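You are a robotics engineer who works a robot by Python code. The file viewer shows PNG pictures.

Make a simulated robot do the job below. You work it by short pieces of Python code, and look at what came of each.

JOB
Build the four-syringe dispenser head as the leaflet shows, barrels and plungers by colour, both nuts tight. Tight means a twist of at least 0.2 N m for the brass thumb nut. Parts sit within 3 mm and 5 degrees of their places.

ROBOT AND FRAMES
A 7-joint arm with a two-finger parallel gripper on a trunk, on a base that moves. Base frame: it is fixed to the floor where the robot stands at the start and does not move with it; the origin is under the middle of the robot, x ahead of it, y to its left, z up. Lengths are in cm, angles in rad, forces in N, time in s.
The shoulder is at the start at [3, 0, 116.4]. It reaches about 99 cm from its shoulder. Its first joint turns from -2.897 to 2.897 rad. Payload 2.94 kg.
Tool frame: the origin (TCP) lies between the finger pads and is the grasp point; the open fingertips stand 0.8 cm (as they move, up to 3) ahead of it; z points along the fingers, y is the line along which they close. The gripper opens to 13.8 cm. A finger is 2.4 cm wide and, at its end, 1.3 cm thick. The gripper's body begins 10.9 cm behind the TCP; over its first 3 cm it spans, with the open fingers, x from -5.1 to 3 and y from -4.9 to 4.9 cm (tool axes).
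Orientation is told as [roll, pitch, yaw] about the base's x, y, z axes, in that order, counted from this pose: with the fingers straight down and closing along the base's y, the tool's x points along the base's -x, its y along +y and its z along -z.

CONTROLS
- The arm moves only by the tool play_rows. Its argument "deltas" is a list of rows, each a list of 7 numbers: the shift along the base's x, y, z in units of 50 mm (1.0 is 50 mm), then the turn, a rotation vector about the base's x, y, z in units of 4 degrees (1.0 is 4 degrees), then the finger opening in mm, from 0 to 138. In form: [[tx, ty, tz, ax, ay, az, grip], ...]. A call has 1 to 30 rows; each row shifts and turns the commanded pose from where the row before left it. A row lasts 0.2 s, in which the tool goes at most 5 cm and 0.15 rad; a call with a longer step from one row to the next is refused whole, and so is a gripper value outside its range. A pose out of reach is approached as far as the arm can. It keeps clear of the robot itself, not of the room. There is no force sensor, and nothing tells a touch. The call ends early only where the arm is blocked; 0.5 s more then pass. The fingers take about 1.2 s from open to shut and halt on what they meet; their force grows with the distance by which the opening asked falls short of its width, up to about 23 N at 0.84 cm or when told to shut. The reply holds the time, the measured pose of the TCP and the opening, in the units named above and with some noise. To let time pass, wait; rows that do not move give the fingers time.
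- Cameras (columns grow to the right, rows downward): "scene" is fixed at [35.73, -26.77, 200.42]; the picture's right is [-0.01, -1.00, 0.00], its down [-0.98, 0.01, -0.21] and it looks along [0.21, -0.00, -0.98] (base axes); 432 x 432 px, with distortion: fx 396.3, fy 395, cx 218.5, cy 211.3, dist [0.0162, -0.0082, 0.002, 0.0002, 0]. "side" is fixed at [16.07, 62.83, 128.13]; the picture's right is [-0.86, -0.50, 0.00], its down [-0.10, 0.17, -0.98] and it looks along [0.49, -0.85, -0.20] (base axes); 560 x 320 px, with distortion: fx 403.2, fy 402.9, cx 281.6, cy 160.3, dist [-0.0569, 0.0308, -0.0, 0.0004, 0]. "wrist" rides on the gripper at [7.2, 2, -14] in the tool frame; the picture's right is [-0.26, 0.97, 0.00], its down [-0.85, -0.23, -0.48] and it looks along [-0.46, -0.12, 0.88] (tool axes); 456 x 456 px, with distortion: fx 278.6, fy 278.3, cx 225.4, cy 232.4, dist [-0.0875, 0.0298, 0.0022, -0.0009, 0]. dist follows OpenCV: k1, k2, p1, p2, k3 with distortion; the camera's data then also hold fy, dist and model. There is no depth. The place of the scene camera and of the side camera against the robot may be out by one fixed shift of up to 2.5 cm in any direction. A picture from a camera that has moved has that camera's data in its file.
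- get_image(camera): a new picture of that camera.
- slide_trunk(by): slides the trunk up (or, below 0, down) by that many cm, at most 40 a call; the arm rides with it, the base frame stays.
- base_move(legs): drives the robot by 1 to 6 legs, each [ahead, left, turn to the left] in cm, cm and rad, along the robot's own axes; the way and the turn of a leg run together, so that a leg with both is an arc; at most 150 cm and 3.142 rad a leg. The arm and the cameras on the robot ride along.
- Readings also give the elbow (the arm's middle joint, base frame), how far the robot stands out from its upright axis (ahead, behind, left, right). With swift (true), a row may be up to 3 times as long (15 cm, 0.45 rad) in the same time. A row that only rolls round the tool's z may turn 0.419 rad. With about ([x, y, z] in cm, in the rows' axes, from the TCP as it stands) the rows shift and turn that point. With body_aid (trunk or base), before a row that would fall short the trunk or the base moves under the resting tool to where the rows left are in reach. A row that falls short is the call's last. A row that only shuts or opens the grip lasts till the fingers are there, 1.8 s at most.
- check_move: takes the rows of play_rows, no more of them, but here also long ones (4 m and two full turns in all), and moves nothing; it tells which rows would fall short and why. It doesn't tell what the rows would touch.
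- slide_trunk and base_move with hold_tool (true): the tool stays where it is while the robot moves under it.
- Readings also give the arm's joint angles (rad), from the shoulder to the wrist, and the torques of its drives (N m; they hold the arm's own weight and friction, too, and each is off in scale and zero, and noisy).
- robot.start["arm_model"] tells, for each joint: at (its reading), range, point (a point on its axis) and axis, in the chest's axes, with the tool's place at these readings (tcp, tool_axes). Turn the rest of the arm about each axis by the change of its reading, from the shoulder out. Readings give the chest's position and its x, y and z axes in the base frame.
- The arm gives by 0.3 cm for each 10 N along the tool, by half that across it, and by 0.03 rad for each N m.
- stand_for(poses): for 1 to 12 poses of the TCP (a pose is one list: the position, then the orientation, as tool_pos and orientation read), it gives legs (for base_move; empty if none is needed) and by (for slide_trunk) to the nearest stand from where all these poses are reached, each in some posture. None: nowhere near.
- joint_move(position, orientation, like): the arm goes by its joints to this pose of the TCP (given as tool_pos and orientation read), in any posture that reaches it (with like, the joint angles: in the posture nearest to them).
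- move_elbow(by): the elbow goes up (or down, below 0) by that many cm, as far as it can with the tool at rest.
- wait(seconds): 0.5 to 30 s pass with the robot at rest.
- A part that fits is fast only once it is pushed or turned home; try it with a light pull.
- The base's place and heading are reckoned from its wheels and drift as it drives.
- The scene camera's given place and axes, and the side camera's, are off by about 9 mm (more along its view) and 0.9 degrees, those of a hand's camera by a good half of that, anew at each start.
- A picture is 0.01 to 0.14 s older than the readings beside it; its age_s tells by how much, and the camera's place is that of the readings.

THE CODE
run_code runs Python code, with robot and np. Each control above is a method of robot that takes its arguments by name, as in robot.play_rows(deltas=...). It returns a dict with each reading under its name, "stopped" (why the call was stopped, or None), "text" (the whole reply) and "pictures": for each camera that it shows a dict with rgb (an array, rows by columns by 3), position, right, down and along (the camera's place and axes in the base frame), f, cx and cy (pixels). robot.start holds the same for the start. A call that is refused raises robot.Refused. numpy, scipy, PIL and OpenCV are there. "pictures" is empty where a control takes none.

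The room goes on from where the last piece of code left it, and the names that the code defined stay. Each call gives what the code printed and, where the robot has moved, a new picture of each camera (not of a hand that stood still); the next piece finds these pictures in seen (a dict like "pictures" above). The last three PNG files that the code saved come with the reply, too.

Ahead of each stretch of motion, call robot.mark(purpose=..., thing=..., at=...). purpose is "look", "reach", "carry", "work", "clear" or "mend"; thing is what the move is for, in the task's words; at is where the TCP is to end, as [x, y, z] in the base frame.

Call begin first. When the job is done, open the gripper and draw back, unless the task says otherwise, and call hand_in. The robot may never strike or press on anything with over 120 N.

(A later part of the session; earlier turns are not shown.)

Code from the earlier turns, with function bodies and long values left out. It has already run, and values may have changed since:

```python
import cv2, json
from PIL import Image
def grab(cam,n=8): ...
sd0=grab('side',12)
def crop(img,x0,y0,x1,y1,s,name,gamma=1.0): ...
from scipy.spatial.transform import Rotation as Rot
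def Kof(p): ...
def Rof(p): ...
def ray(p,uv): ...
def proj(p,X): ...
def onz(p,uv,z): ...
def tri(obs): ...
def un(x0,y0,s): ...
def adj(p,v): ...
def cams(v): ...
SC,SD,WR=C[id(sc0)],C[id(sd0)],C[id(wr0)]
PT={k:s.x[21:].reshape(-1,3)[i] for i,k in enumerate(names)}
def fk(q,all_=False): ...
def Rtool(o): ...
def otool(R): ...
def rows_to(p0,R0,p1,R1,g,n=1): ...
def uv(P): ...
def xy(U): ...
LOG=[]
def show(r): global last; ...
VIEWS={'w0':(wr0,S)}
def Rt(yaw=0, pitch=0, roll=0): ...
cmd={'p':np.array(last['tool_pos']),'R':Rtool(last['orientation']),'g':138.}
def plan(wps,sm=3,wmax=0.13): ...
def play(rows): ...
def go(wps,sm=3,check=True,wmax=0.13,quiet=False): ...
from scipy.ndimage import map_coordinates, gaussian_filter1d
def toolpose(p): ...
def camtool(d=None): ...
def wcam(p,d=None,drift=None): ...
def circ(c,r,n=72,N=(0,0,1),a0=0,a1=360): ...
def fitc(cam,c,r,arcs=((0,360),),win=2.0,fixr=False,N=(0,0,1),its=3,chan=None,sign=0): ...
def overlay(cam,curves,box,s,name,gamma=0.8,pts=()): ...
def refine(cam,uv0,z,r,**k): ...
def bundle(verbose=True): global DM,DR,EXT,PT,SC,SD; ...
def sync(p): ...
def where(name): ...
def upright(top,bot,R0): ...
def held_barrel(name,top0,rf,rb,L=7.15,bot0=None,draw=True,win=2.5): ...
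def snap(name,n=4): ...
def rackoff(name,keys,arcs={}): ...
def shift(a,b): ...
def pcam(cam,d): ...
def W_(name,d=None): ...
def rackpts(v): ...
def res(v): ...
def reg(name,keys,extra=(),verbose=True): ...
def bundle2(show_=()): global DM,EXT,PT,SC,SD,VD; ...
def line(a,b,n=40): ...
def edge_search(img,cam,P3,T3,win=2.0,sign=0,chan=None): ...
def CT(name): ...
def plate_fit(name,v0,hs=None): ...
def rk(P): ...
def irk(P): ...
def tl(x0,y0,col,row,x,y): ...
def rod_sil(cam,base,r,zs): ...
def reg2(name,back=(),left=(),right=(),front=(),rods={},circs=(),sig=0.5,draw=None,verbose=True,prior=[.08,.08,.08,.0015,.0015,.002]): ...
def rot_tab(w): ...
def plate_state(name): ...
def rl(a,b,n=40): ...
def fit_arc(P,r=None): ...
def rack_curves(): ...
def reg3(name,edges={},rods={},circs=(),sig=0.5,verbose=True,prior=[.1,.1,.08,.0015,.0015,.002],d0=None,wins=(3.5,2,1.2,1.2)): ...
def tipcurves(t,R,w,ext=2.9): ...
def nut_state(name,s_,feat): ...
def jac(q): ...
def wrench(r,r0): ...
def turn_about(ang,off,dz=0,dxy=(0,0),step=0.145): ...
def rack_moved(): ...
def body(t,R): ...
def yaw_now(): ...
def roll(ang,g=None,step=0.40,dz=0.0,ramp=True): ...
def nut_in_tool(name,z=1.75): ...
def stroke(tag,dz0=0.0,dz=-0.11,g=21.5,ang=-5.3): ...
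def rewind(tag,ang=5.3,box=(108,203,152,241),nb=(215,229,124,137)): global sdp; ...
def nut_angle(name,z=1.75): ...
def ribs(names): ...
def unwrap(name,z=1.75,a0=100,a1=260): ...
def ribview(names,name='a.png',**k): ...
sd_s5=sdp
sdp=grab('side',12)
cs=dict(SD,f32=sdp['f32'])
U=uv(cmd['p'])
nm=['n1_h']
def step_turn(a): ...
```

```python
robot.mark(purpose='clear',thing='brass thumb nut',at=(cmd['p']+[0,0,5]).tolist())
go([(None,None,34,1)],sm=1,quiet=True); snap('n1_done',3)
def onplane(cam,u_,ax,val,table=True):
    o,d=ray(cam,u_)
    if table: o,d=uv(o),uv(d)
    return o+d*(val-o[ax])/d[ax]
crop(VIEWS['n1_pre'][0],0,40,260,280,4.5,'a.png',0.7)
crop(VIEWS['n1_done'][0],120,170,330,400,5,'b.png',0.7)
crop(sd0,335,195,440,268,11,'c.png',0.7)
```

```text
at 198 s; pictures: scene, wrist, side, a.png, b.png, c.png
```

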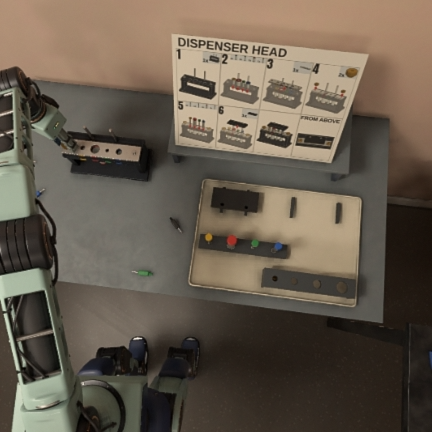

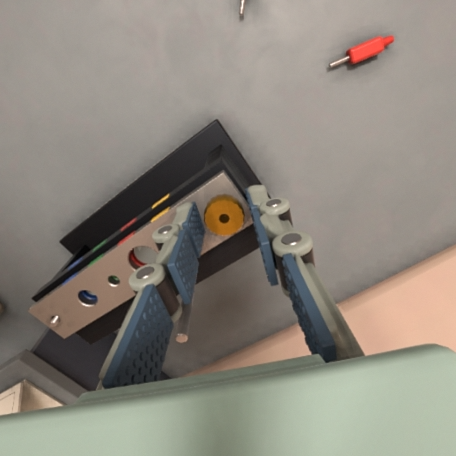

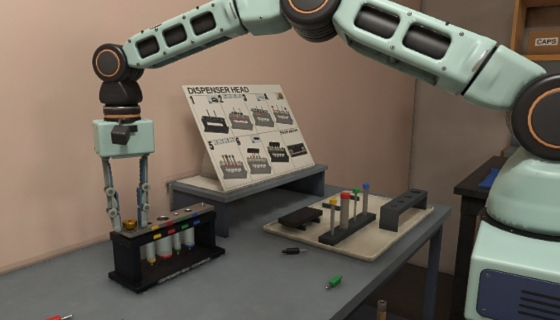

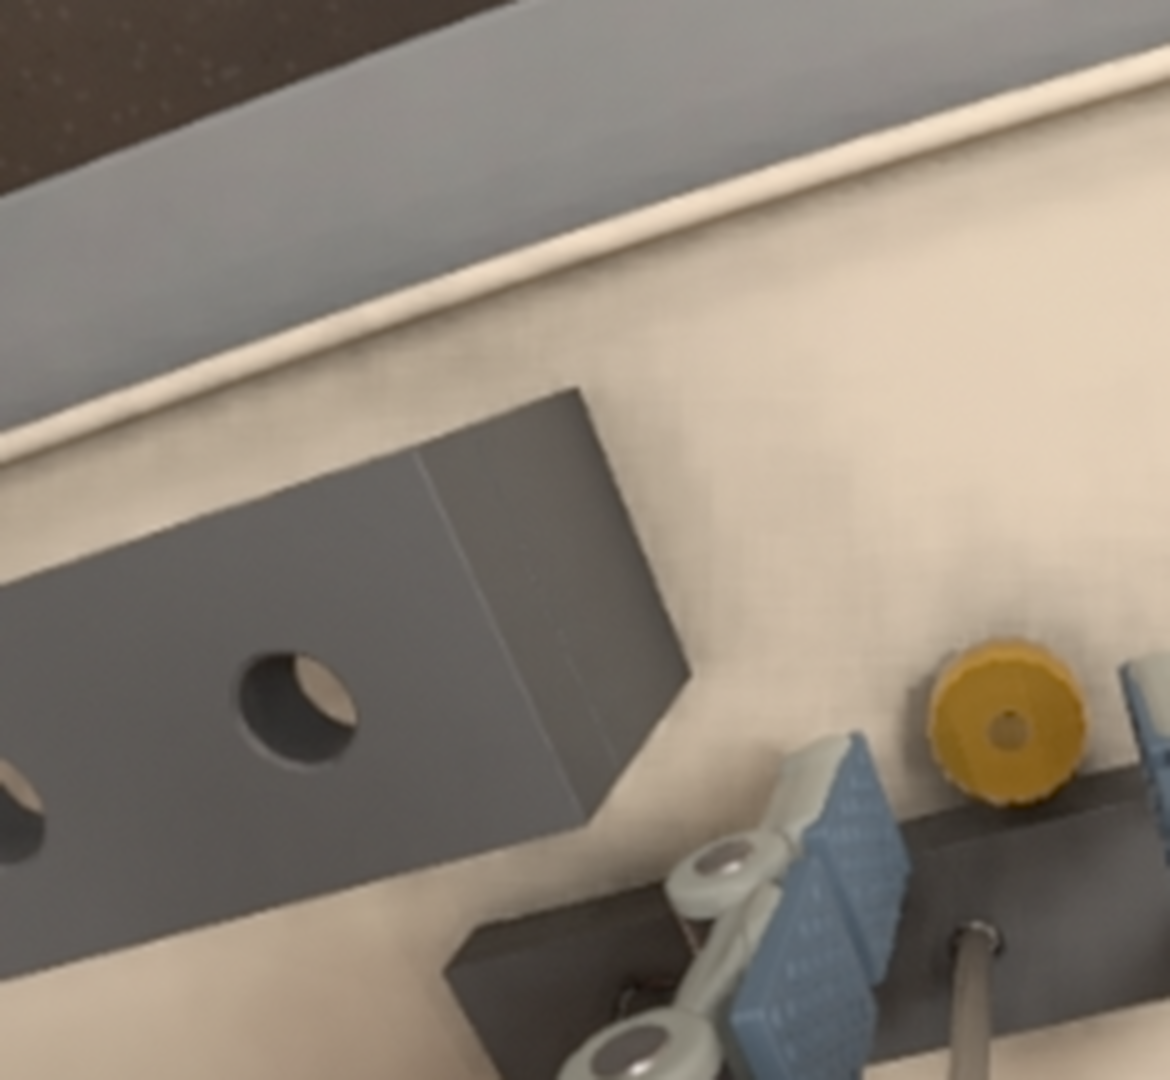

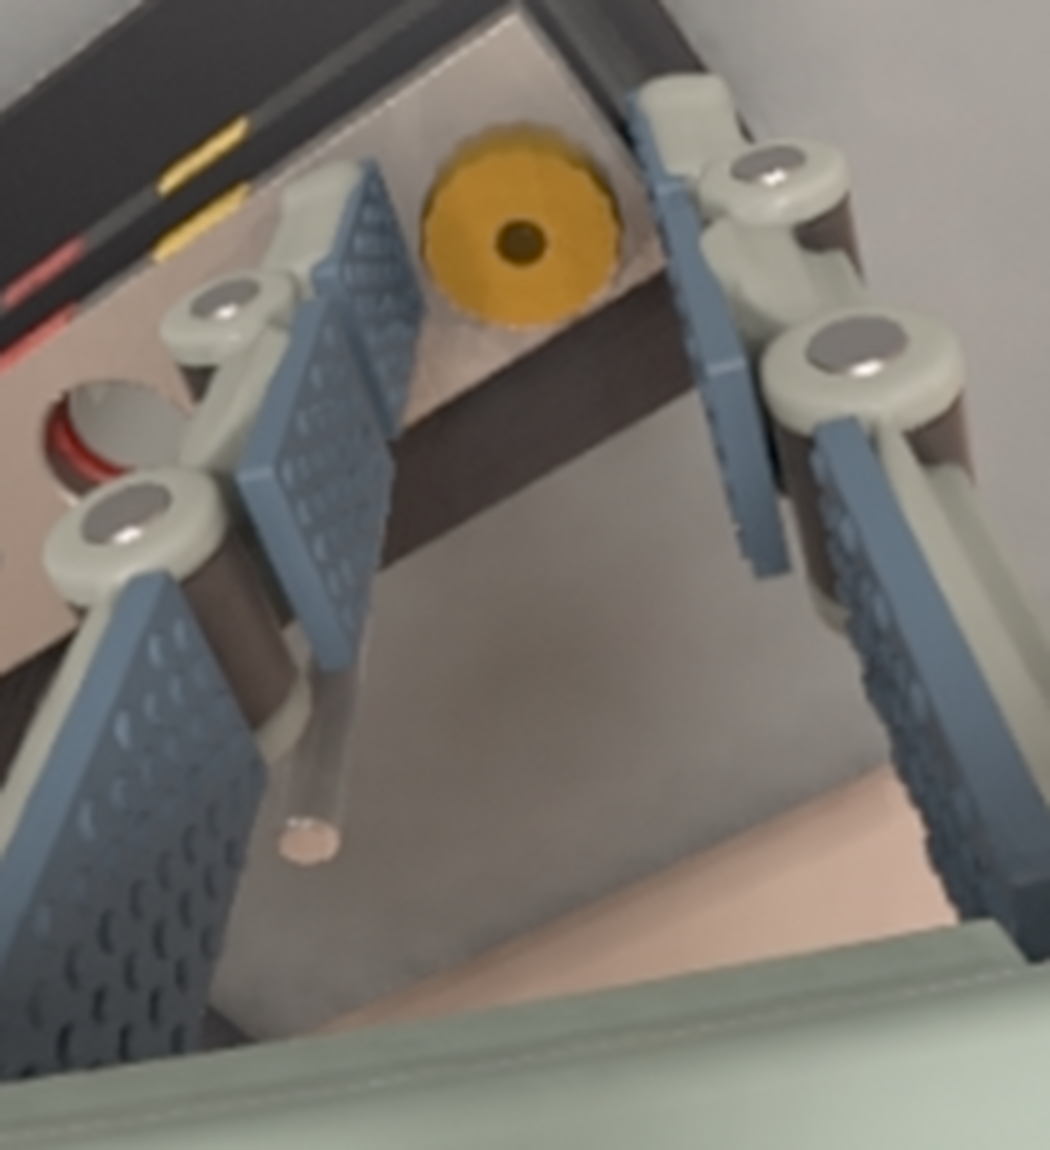

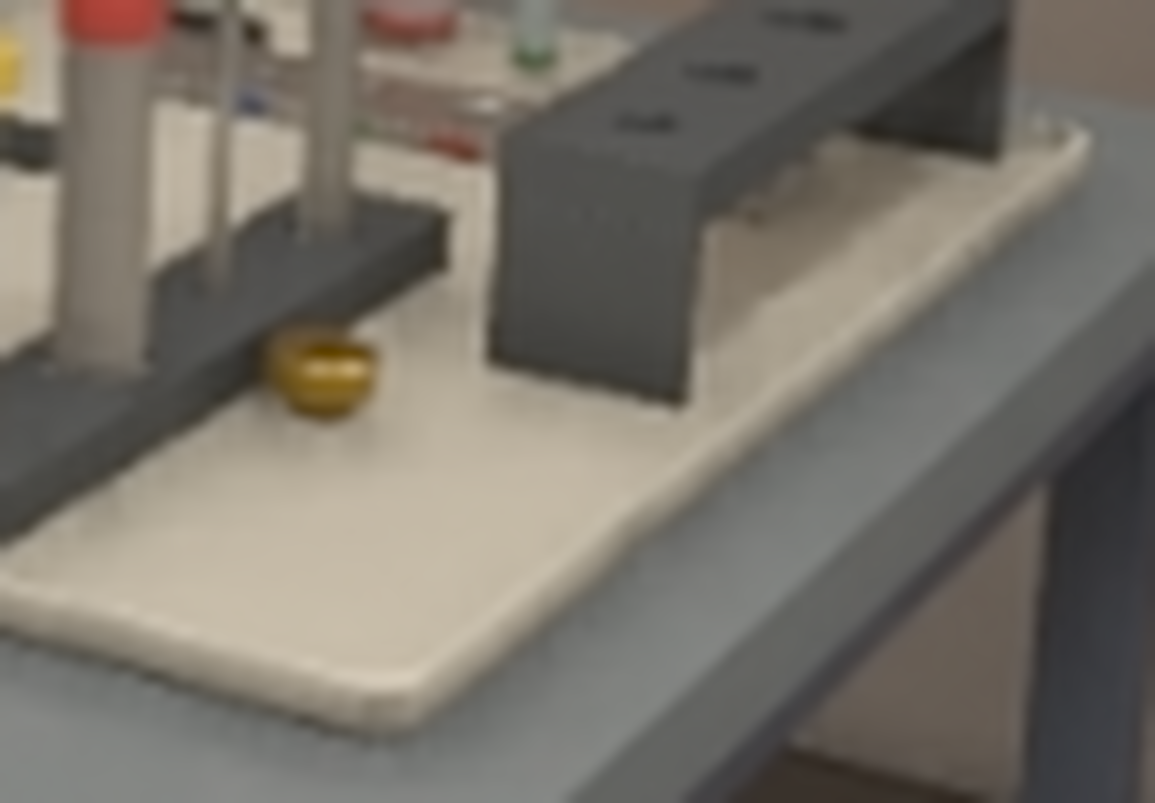

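```python
print(list(VIEWS.keys()))
print(cmd)
s=grab('scene',4); d=grab('side',4)
crop(s['f32'],0,0,432,432,2,'sc.png',1.0)
crop(d['f32'],0,0,560,320,2,'sd.png',1.0)
```

```text
['w0', 'w1', 'y_pre', 'y_at', 'y_grip', 'y_r1', 'y_r2', 'y_r3', 'y_r4', 'y_r5', 'g_pre', 'g_at', 'g_r1', 'g_r2', 'g_r3', 'g_r4', 'g_r5', 'r_pre', 'r_at', 'r_r1', 'r_r2', 'r_r3', 'r_r5', 'b_pre', 'b_at', 'b_r1', 'b_r2', 'b_r3', 'b_r5', 'cp_pre', 'cp_at', 'cp_grip', 'cp_up', 'cp_r1', 'cp_r2', 'cp_r3', 'cp_r4', 'cp_r5', 'n1_pre', 'n1_at', 'n1_grip', 'n1_b', 'n1_r1', 'n1_r2', 'n1_r3', 'n1_r4', 'n1_t1', 'n1_t2', 'n1_t3', 'n1_o1', 'n1_o2', 'n1_c2', 'n1_c3', 'n1_o3', 'n1_o4', 'n1_s3a', 'n1_s3b', 'n1_s3o', 'n1_s4a', 'n1_s4b', 'n1_s4o', 'n1_s5a', 'n1_s5b', 'n1_s5o', 'n1_s6_0', 'n1_s6_1', 'n1_s6_2', 'n1_s6_3', 'n1_f0', 'n1_f1', 'n1_f2', 'n1_g0', 'n1_g1', 'n1_g2', 'n1_o7a', 'n1_o7', 'n1_h', 'n1_h0', 'n1_h1', 'n1_h2', 'n1_h3', 'n1_h4', 'n1_h5', 'n1_h6', 'n1_done']
{'p': array([ 77.851,  15.336, 102.18 ]), 'R': array([[-0.894,  0.448,  0.005],
       [ 0.448,  0.894, -0.001],
       [-0.005,  0.002, -1.   ]]), 'g': 34.0}
at 198 s; pictures: sc.png, sd.png
```

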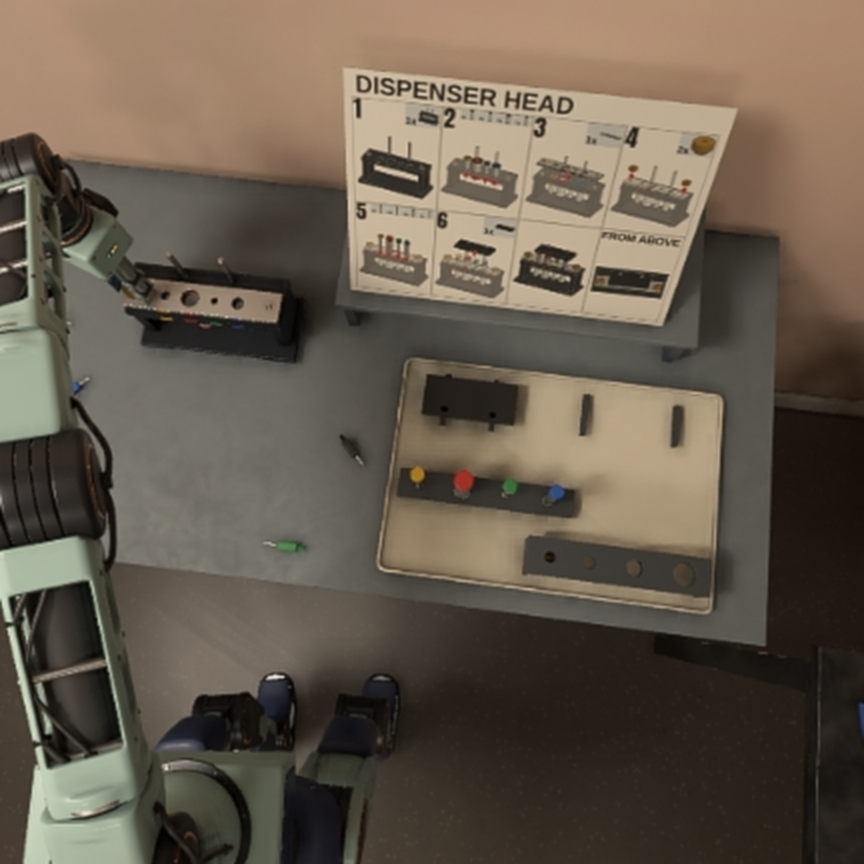

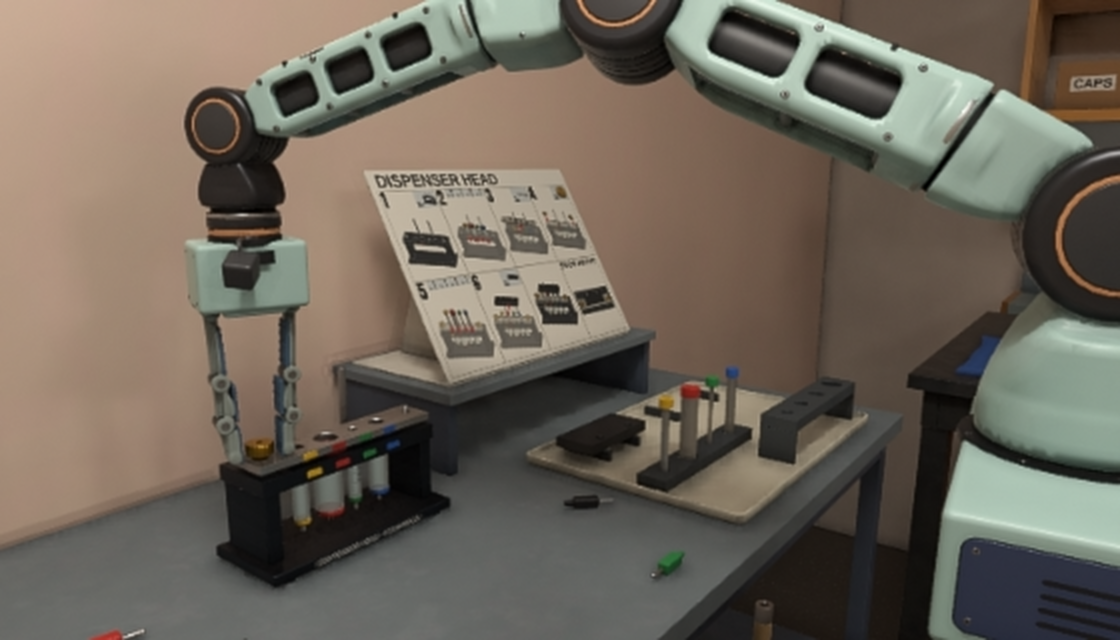

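```python
for n in ['b_pre','b_at','n1_pre','n1_at','n1_b','w1','w0','cp_pre']:
    c=W_(n); print(n, uv(c['position']), proj(c,xy([48.75,-35.87,89.5])))
crop(W_('n1_pre'),0,0,456,456,2.4,'a.png',0.7)
crop(W_('b_pre'),0,0,456,456,2.4,'b.png',0.7)
crop(W_('n1_at'),0,0,456,456,2.4,'c.png',0.7)
```

```text
b_pre [ 62.208 -35.154 115.792] [[ 160.99  -121.182]]
b_at [ 62.172 -35.098 113.132] [[ 149.835 -156.607]]
n1_pre [ 44.641 -25.188 108.971] [[102.824 190.872]]
n1_at [ 44.724 -25.289 106.321] [[ 87.699 203.417]]
n1_b [ 45.624 -13.771 120.811] [[ 53.573 176.571]]
w1 [ 23.941 -45.629 143.392] [[288.425 209.996]]
w0 [ 14.328 -38.51  136.642] [[262.724 269.534]]
cp_pre [ 51.676 -47.048 108.882] [[404.847 -22.995]]
at 198 s; pictures: a.png, b.png, c.png
```

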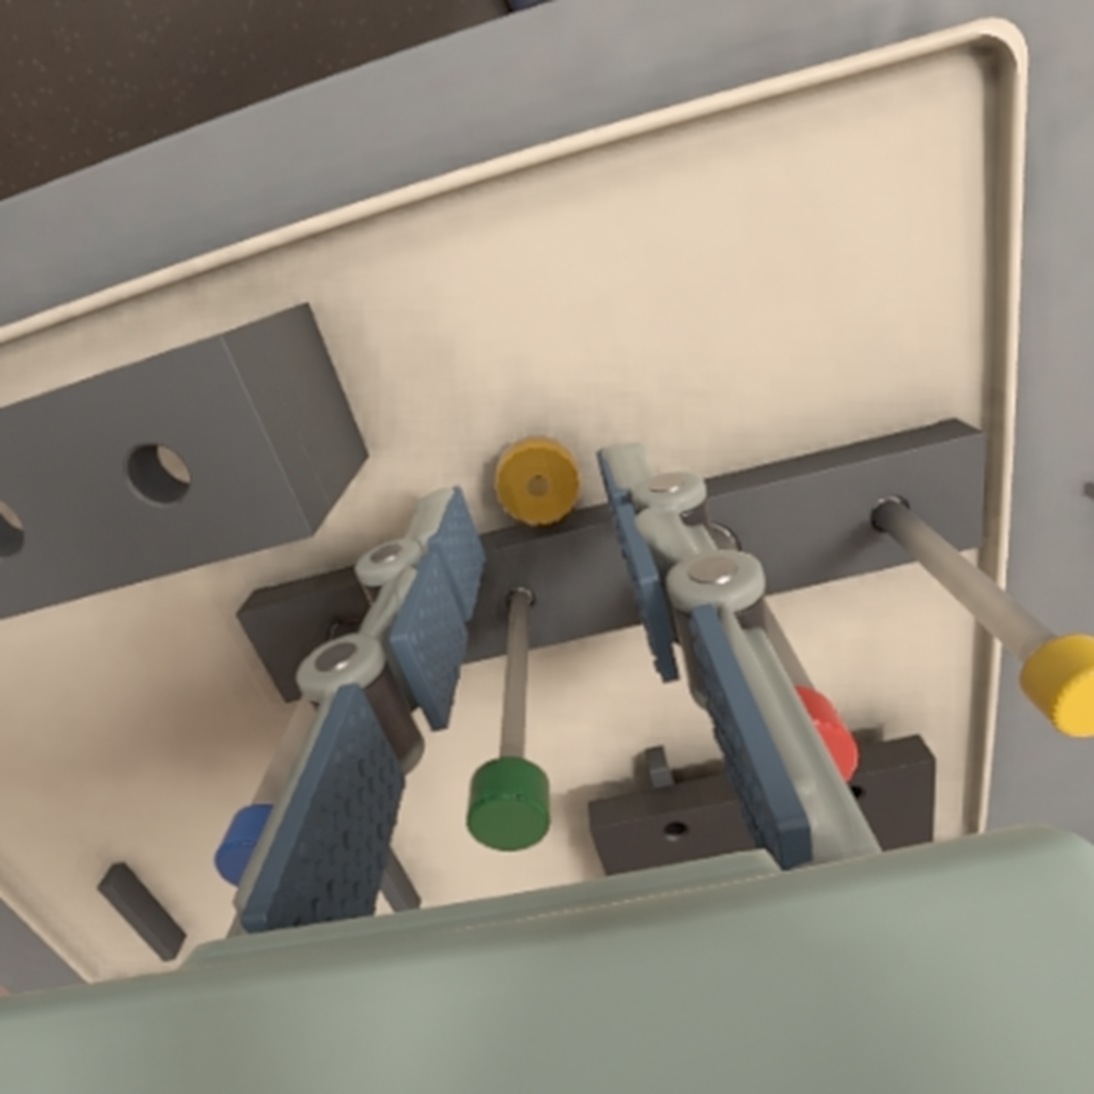

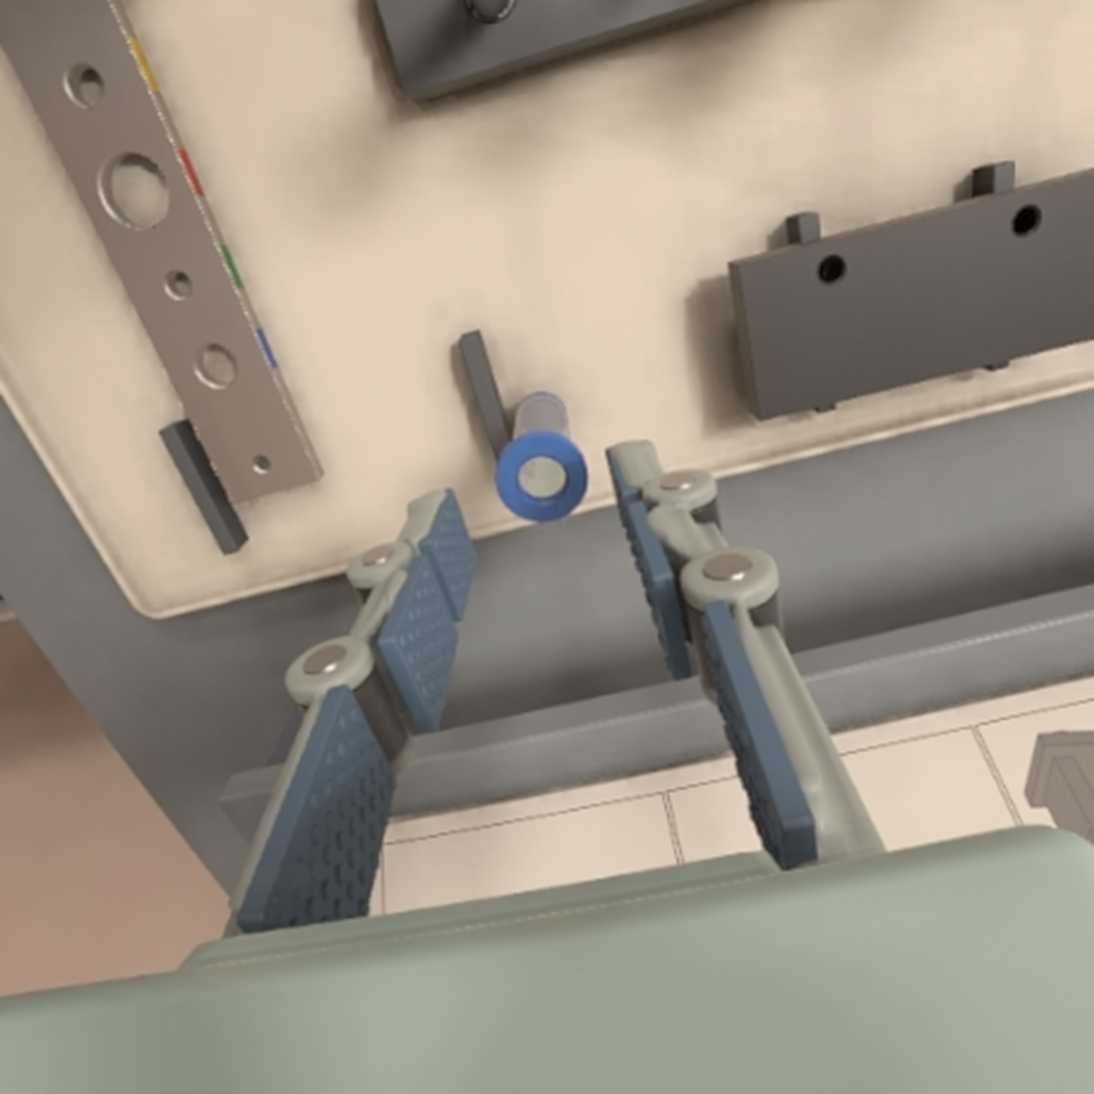

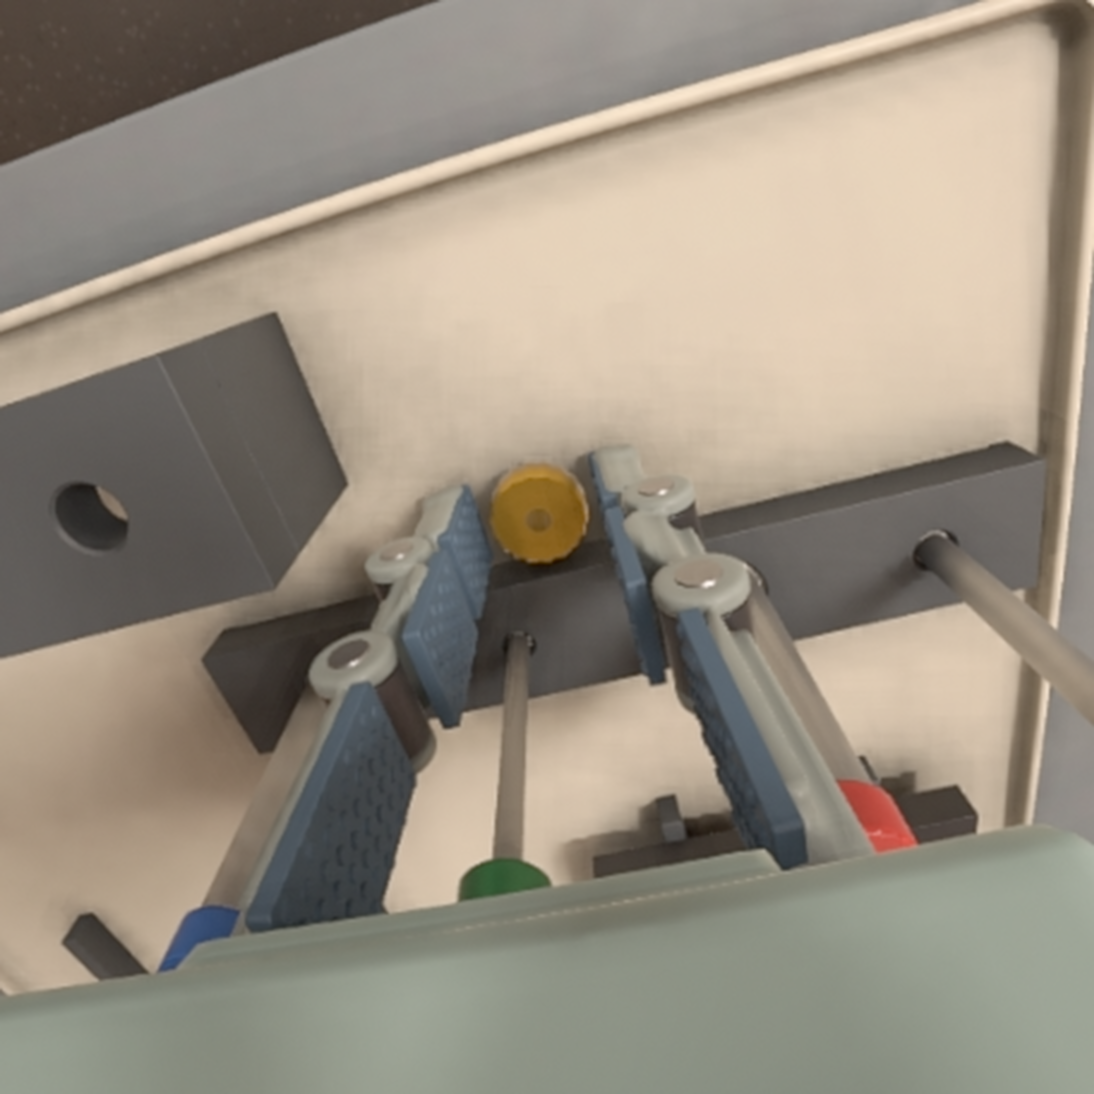

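```python
crop(W_('w0'),232,240,300,300,16,'a.png',0.7)
crop(W_('w1'),255,180,323,240,16,'b.png',0.7)
crop(W_('n1_b'),0,110,140,250,8,'c.png',0.7)
print({k:np.round(uv(v),2) for k,v in PT.items() if np.shape(v)==(3,)})
```

```text
{'bar_red': array([ 62.71, -56.24,  96.38]), 'bar_green': array([ 57.98, -54.27,  96.36]), 'bar_yellow': array([ 51.79, -56.77,  96.38]), 'bar_blue': array([ 69.31, -37.22,  96.36]), 'pl_yellow': array([ 55.4 , -17.  ,  98.98]), 'pl_red': array([ 55.43, -23.03,  98.98]), 'pl_green': array([ 55.4 , -29.  ,  98.96]), 'pl_blue': array([ 55.39, -35.05,  98.96]), 'nut1': array([ 51.8 , -27.39,  89.86]), 'h1': array([ 47.39, -35.48,  94.17]), 'h2': array([ 47.39, -40.48,  94.18]), 'h3': array([ 47.38, -46.45,  94.2 ]), 'h4': array([ 47.31, -53.  ,  94.17]), 'pp_h1': array([ 66.37, -19.15,  91.28]), 'pp_h2': array([ 66.26, -25.97,  91.29]), 'cp_end': array([ 68.1 , -49.2 ,  89.21]), 'cp_b': array([ 63.76, -49.17,  89.19]), 'cp_g': array([ 60.49, -49.16,  89.21]), 'cp_r': array([ 57.12, -49.14,  89.19]), 'r_y': array([75.48, 20.15, 97.93]), 'r_r': array([75.49, 16.77, 97.93]), 'r_g': array([75.5 , 13.39, 97.93]), 'r_b': array([75.51, 10.21, 97.93]), 'stud1': array([75.47, 24.21, 98.5 ]), 'stud2': array([75.53,  5.94, 98.5 ]), 'rod1': array([ 79.15,  18.51, 104.94]), 'cp_y': array([ 53.72, -49.14,  89.21]), 'tcorner': array([ 39.85, -65.97,  88.62]), 'rk_fl': array([72.99, 25.72, 97.91]), 'rk_bl': array([80.26, 25.75, 97.92]), 'rk_br': array([80.33,  4.3 , 97.92]), 'rk_fr': array([73.06,  4.28, 97.91]), 'cp_fl': array([ 69.43, -47.1 ,  89.18]), 'rod2': array([ 79.14,  11.73, 104.97]), 's1': array([ 75.44,  24.18, 100.11]), 's2': array([75.58,  5.88, 99.93])}
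at 198 s; pictures: a.png, b.png, c.png
```

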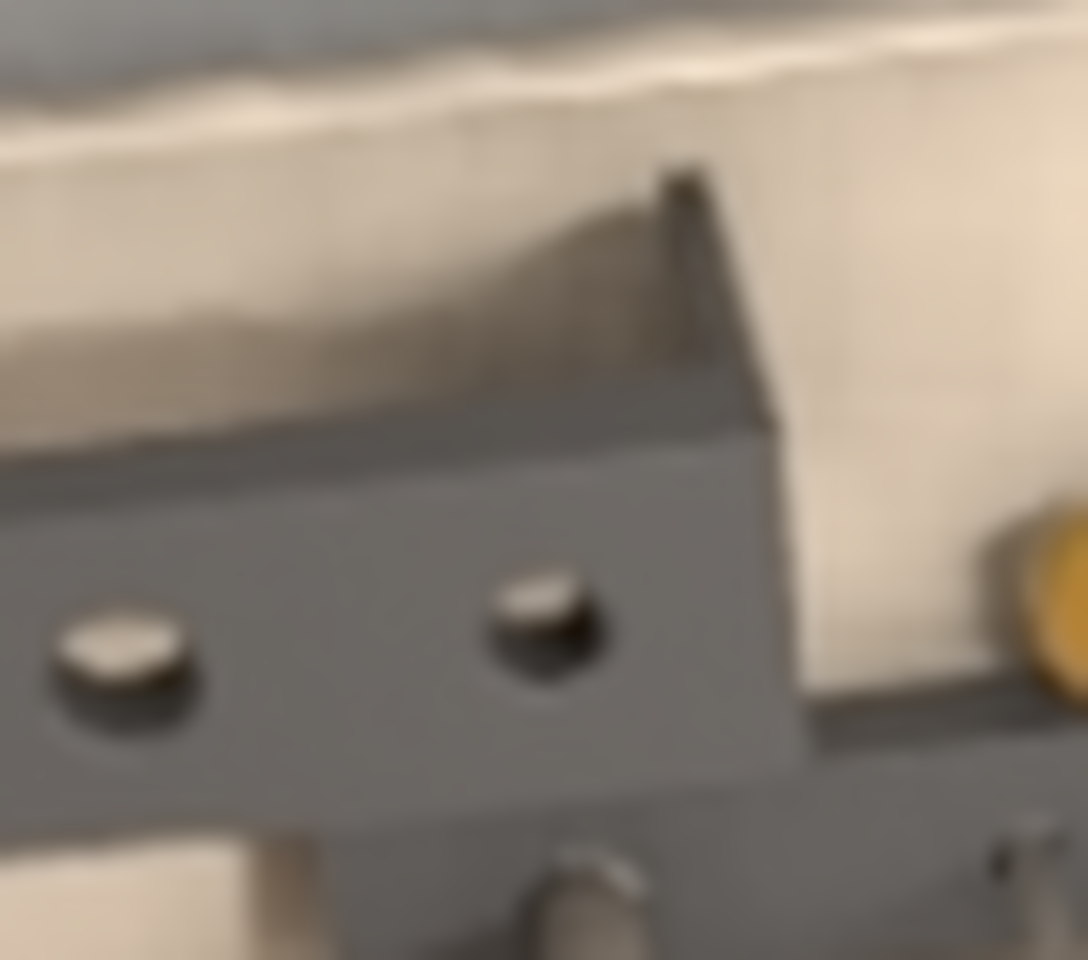

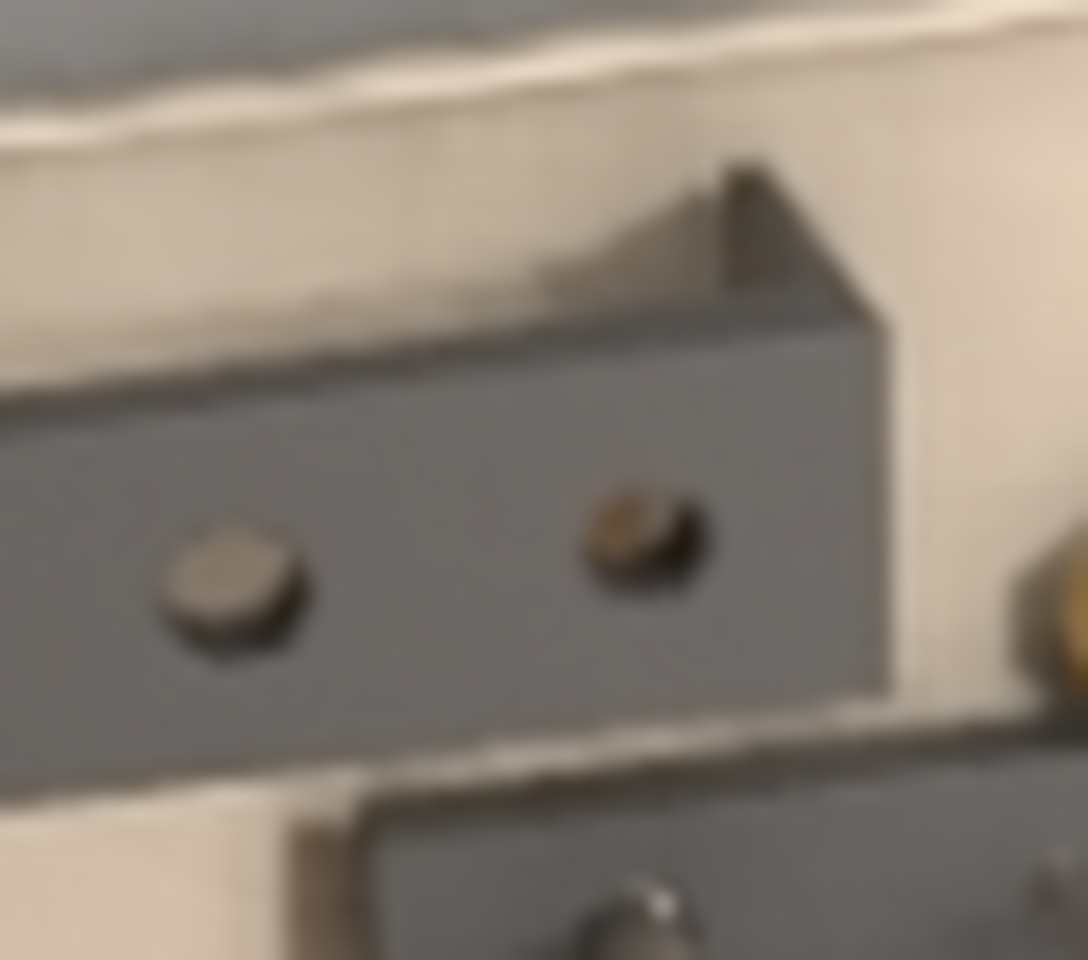

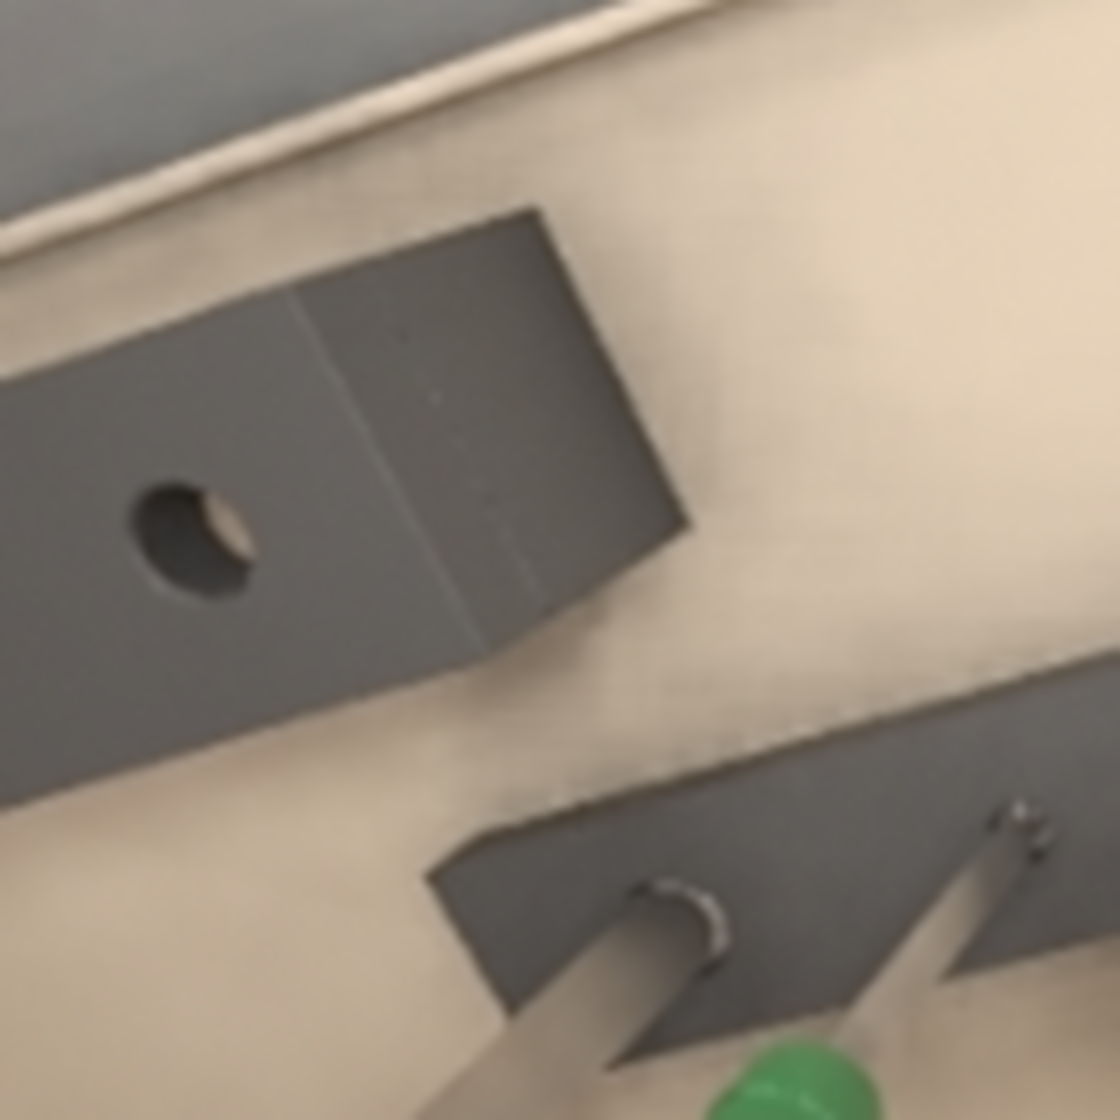

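```python
N2=xy([48.75,-35.87,89.6])
tiles=[]
for n in VIEWS:
    try: c=W_(n)
    except Exception as e: continue
    q=proj(c,N2)[0]; d=N2-c['position']
    if d@np.array(c['along'])>0.55*np.linalg.norm(d) and np.all(q>0) and np.all(q<456):
        print(n,uv(c['position']),q.round(1))
        x,y=q.astype(int); im=np.pad(c['f32'],((40,40),(40,40),(0,0)))[y:y+80,x:x+80]
        im=cv2.resize(im,None,fx=3.5,fy=3.5,interpolation=cv2.INTER_CUBIC); im=np.ascontiguousarray((255*(np.clip(im,0,255)/255)**0.6).astype(np.uint8)); cv2.putText(im,n,(4,16),0,0.6,(255,0,0),2); tiles.append(im)
while len(tiles)%4: tiles.append(np.zeros_like(tiles[0]))
Image.fromarray(np.vstack([np.hstack(tiles[i:i+4]) for i in range(0,len(tiles),4)])).save('a.png')
s=grab('scene',12); q=proj(SC,N2)[0]; print(q); x,y=q.astype(int); crop(s,x-25,y-25,x+25,y+25,16,'b.png',0.5)
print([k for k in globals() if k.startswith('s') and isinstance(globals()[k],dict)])
```

```text
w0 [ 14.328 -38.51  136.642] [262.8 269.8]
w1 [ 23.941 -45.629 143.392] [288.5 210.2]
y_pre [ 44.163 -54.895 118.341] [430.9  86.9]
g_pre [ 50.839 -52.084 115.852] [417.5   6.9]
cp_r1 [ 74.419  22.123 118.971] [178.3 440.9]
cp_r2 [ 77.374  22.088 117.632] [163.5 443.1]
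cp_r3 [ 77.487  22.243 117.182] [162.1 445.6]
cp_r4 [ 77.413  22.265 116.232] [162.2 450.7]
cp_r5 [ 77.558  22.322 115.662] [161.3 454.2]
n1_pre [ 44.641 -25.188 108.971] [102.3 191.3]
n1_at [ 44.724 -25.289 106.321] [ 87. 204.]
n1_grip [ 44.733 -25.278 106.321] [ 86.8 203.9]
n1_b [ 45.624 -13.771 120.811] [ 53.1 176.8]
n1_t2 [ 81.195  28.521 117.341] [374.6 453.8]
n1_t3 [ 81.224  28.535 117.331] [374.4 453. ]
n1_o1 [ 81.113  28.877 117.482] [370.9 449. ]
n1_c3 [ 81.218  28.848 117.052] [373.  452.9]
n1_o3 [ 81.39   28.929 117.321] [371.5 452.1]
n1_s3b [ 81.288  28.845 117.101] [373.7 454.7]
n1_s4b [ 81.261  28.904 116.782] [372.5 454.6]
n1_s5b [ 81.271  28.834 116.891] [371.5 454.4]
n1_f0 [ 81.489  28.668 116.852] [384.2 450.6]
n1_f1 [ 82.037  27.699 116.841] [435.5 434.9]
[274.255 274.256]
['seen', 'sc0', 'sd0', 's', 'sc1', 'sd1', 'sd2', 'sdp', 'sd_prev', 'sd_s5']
at 198 s; pictures: a.png, b.png
```

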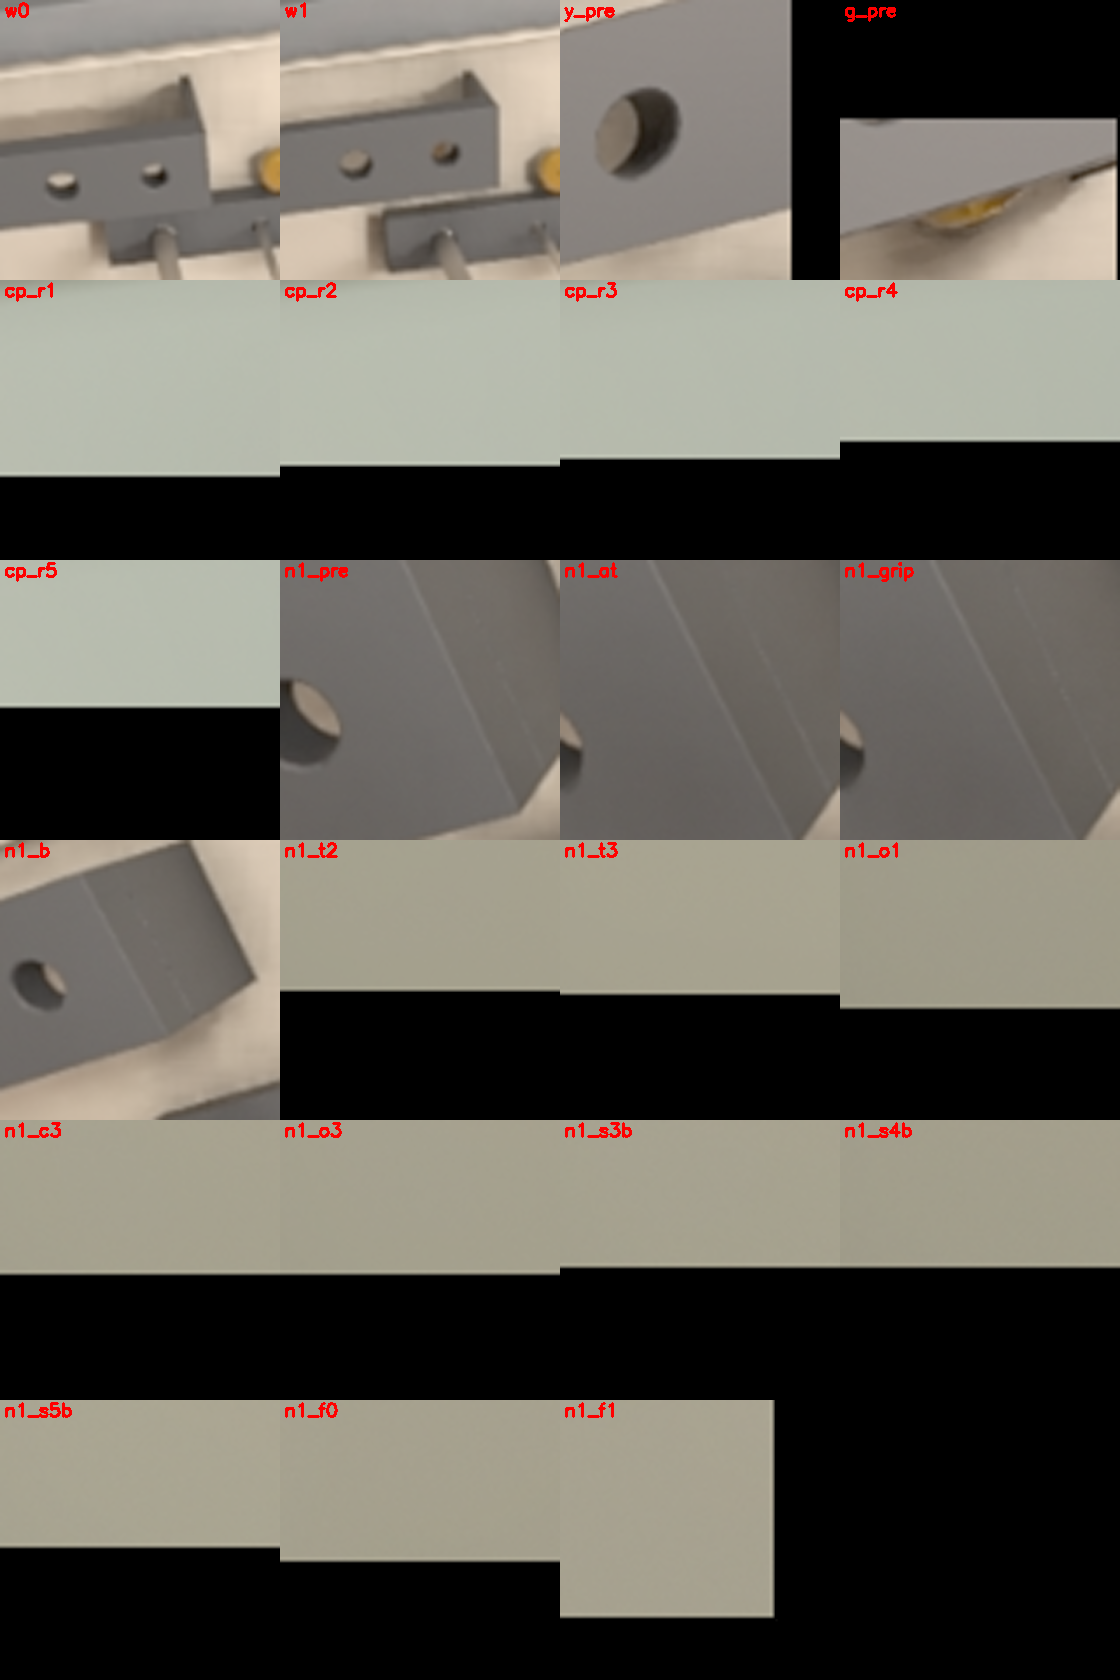

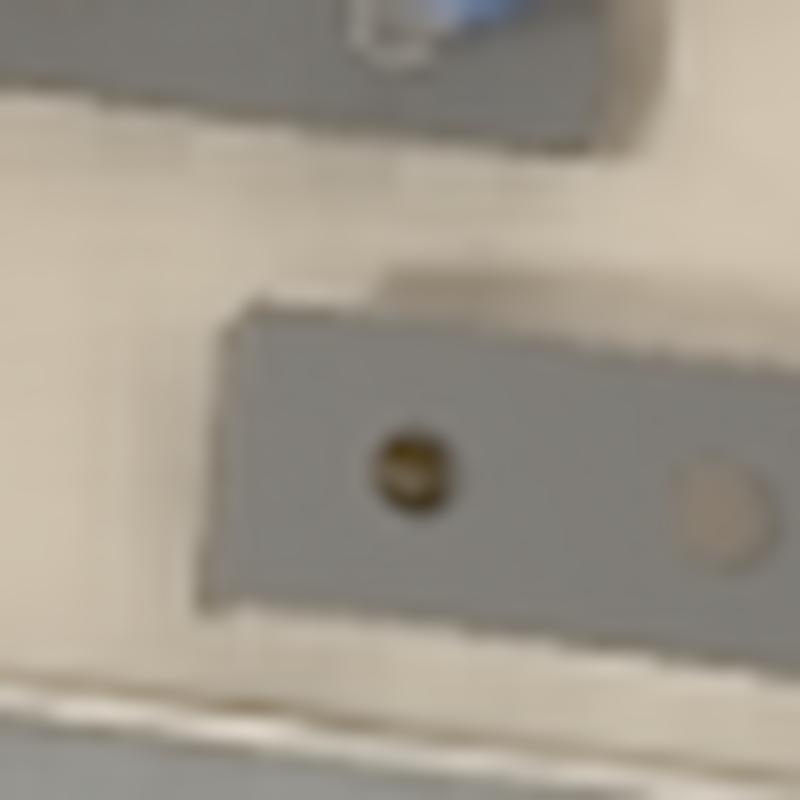

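```python
print(robot.start['arm_model'] if False else [(j['range']) for j in robot.start['arm_model']['joints']] if 'joints' in robot.start['arm_model'] else robot.start['arm_model'])
print(last['joint angles'])
def Rax(zt,xt):
    z=xy(np.array(zt,float)); z/=np.linalg.norm(z); x=xy(np.array(xt,float)); x-=z*(x@z); x/=np.linalg.norm(x); return np.stack([x,np.cross(z,x),z],1)
def chk(wps):
    p,R=cmd['p'],cmd['R']; rows=[]
    for U,R1,g in wps:
        p1=xy(U); rows.append([*((p1-p)/5).tolist(),*(Rot.from_matrix(R1@R.T).as_rotvec()/np.radians(4)).tolist(),g]); p,R=p1,R1
    c=robot.check_move(deltas=rows); print(c['text']); return c
a=np.radians(20); zA=[np.cos(a),0,-np.sin(a)]; b=np.radians(12); zB=[np.cos(b),0,-np.sin(b)]
up=([75.48,24.47,109],cmd['R'],34)
for nm,R_,U in [('A cam right',Rax(zA,[0,-1,0]),[48.9,-35.9,94.1]),('A cam left',Rax(zA,[0,1,0]),[48.9,-35.9,94.1]),('B',Rax(zB,[0,0,1]),[47.7,-35.9,90.8])]:
    print(nm,'y axis',uv(R_[:,1]),np.linalg.norm(Rot.from_matrix(R_@cmd['R'].T).as_rotvec()))
    c=chk([up,(np.array(U)+[-9,0,5],R_,60),(np.array(U)+[-3,0,0.3],R_,60),(U,R_,60)])
print(c.keys())
```

```text
{'at': [1.33169, 0.1604, 0.08919, 1.56399, -0.01431, 1.41791, -1.24145], 'range': [[-2.86234, 2.86234], [-1.46608, 2.05949], [-2.56563, 2.56563], [0.03491, 2.56563], [-2.86234, 2.86234], [-2.00713, 2.00713], [-3.00197, 3.00197]], 'point': [[3.0, 0.0, -14.0], [3.0, 0.0, 0.0], [3.41, -1.68, 10.66], [5.46, -8.78, 34.99], [9.16, -19.76, 36.67], [16.77, -42.02, 33.04], [16.77, -42.02, 26.04]], 'axis': [[0.0, 0.0, -1.0], [0.9715, 0.2369, 0.0], [0.0378, -0.1551, 0.9872], [0.9468, 0.3214, 0.0142], [0.3197, -0.9352, -0.1523], [0.9462, 0.3235, 0.0001], [0.0, 0.0001, -1.0]], 'slides': [False, False, False, False, False, False, False], 'tcp': [16.77, -42.02, 5.84],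 'tool_axes': [[-1.0, 0.0, 0.0], [0.0, 1.0, 0.0001], [0.0, 0.0001, -1.0]]}
[-0.101, 1.047, 0.281, 0.894, -0.258, 1.229, 0.792]
A cam right y axis [-0.342  0.    -0.94 ] 2.158402132602639
would fall short: row 2, 3, 4 (row 2: joint 4 at its end (1 is at the shoulder); short by 31.6 cm and 0.96 rad; another posture of the arm reaches the last pose; with body_aid the robot looks for a place from which the rows are in reach)
A cam left y axis [0.342 0.    0.94 ] 1.669874036368416
every row is in reach
B y axis [ 0. -1.  0.] 2.8734632624883534
every row is in reach
dict_keys(['stopped', 'text', 'every row is in reach', 'pictures'])
at 198 s; pictures: scene, wrist, side
```

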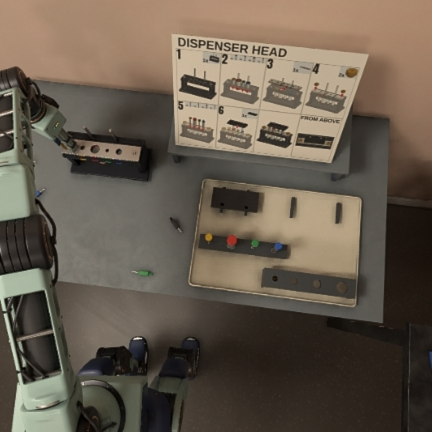

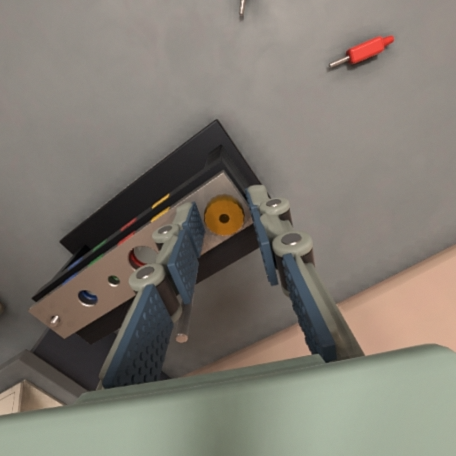

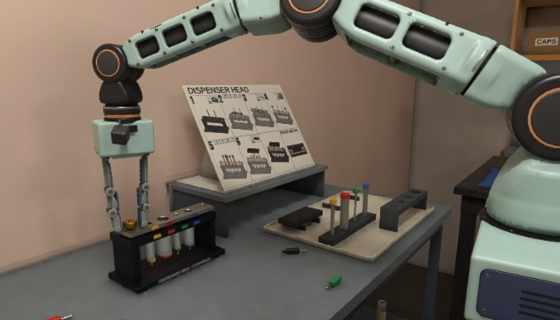

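```python
crop(W_('n1_b'),0,0,456,456,2.4,'a.png',1.0)
# rectified strips across the left rim, on several trial heights
def strip(name,us,vs,z):
    c=W_(name); U,V=np.meshgrid(us,vs,indexing='ij'); P=np.array([xy([a,b,z]) for a,b in zip(U.ravel(),V.ravel())]); q=proj(c,P)
    return np.stack([map_coordinates(c['f32'][...,k],[q[:,1],q[:,0]],order=3,mode='constant') for k in range(3)],-1).reshape(*U.shape,3)
import matplotlib; matplotlib.use('Agg')
```

```text
Traceback (most recent call last):
  File "code92", line 6, in <module>
    import matplotlib; matplotlib.use('Agg')
    ^^^^^^^^^^^^^^^^^
ModuleNotFoundError: No module named 'matplotlib'
at 198 s; pictures: a.png
```

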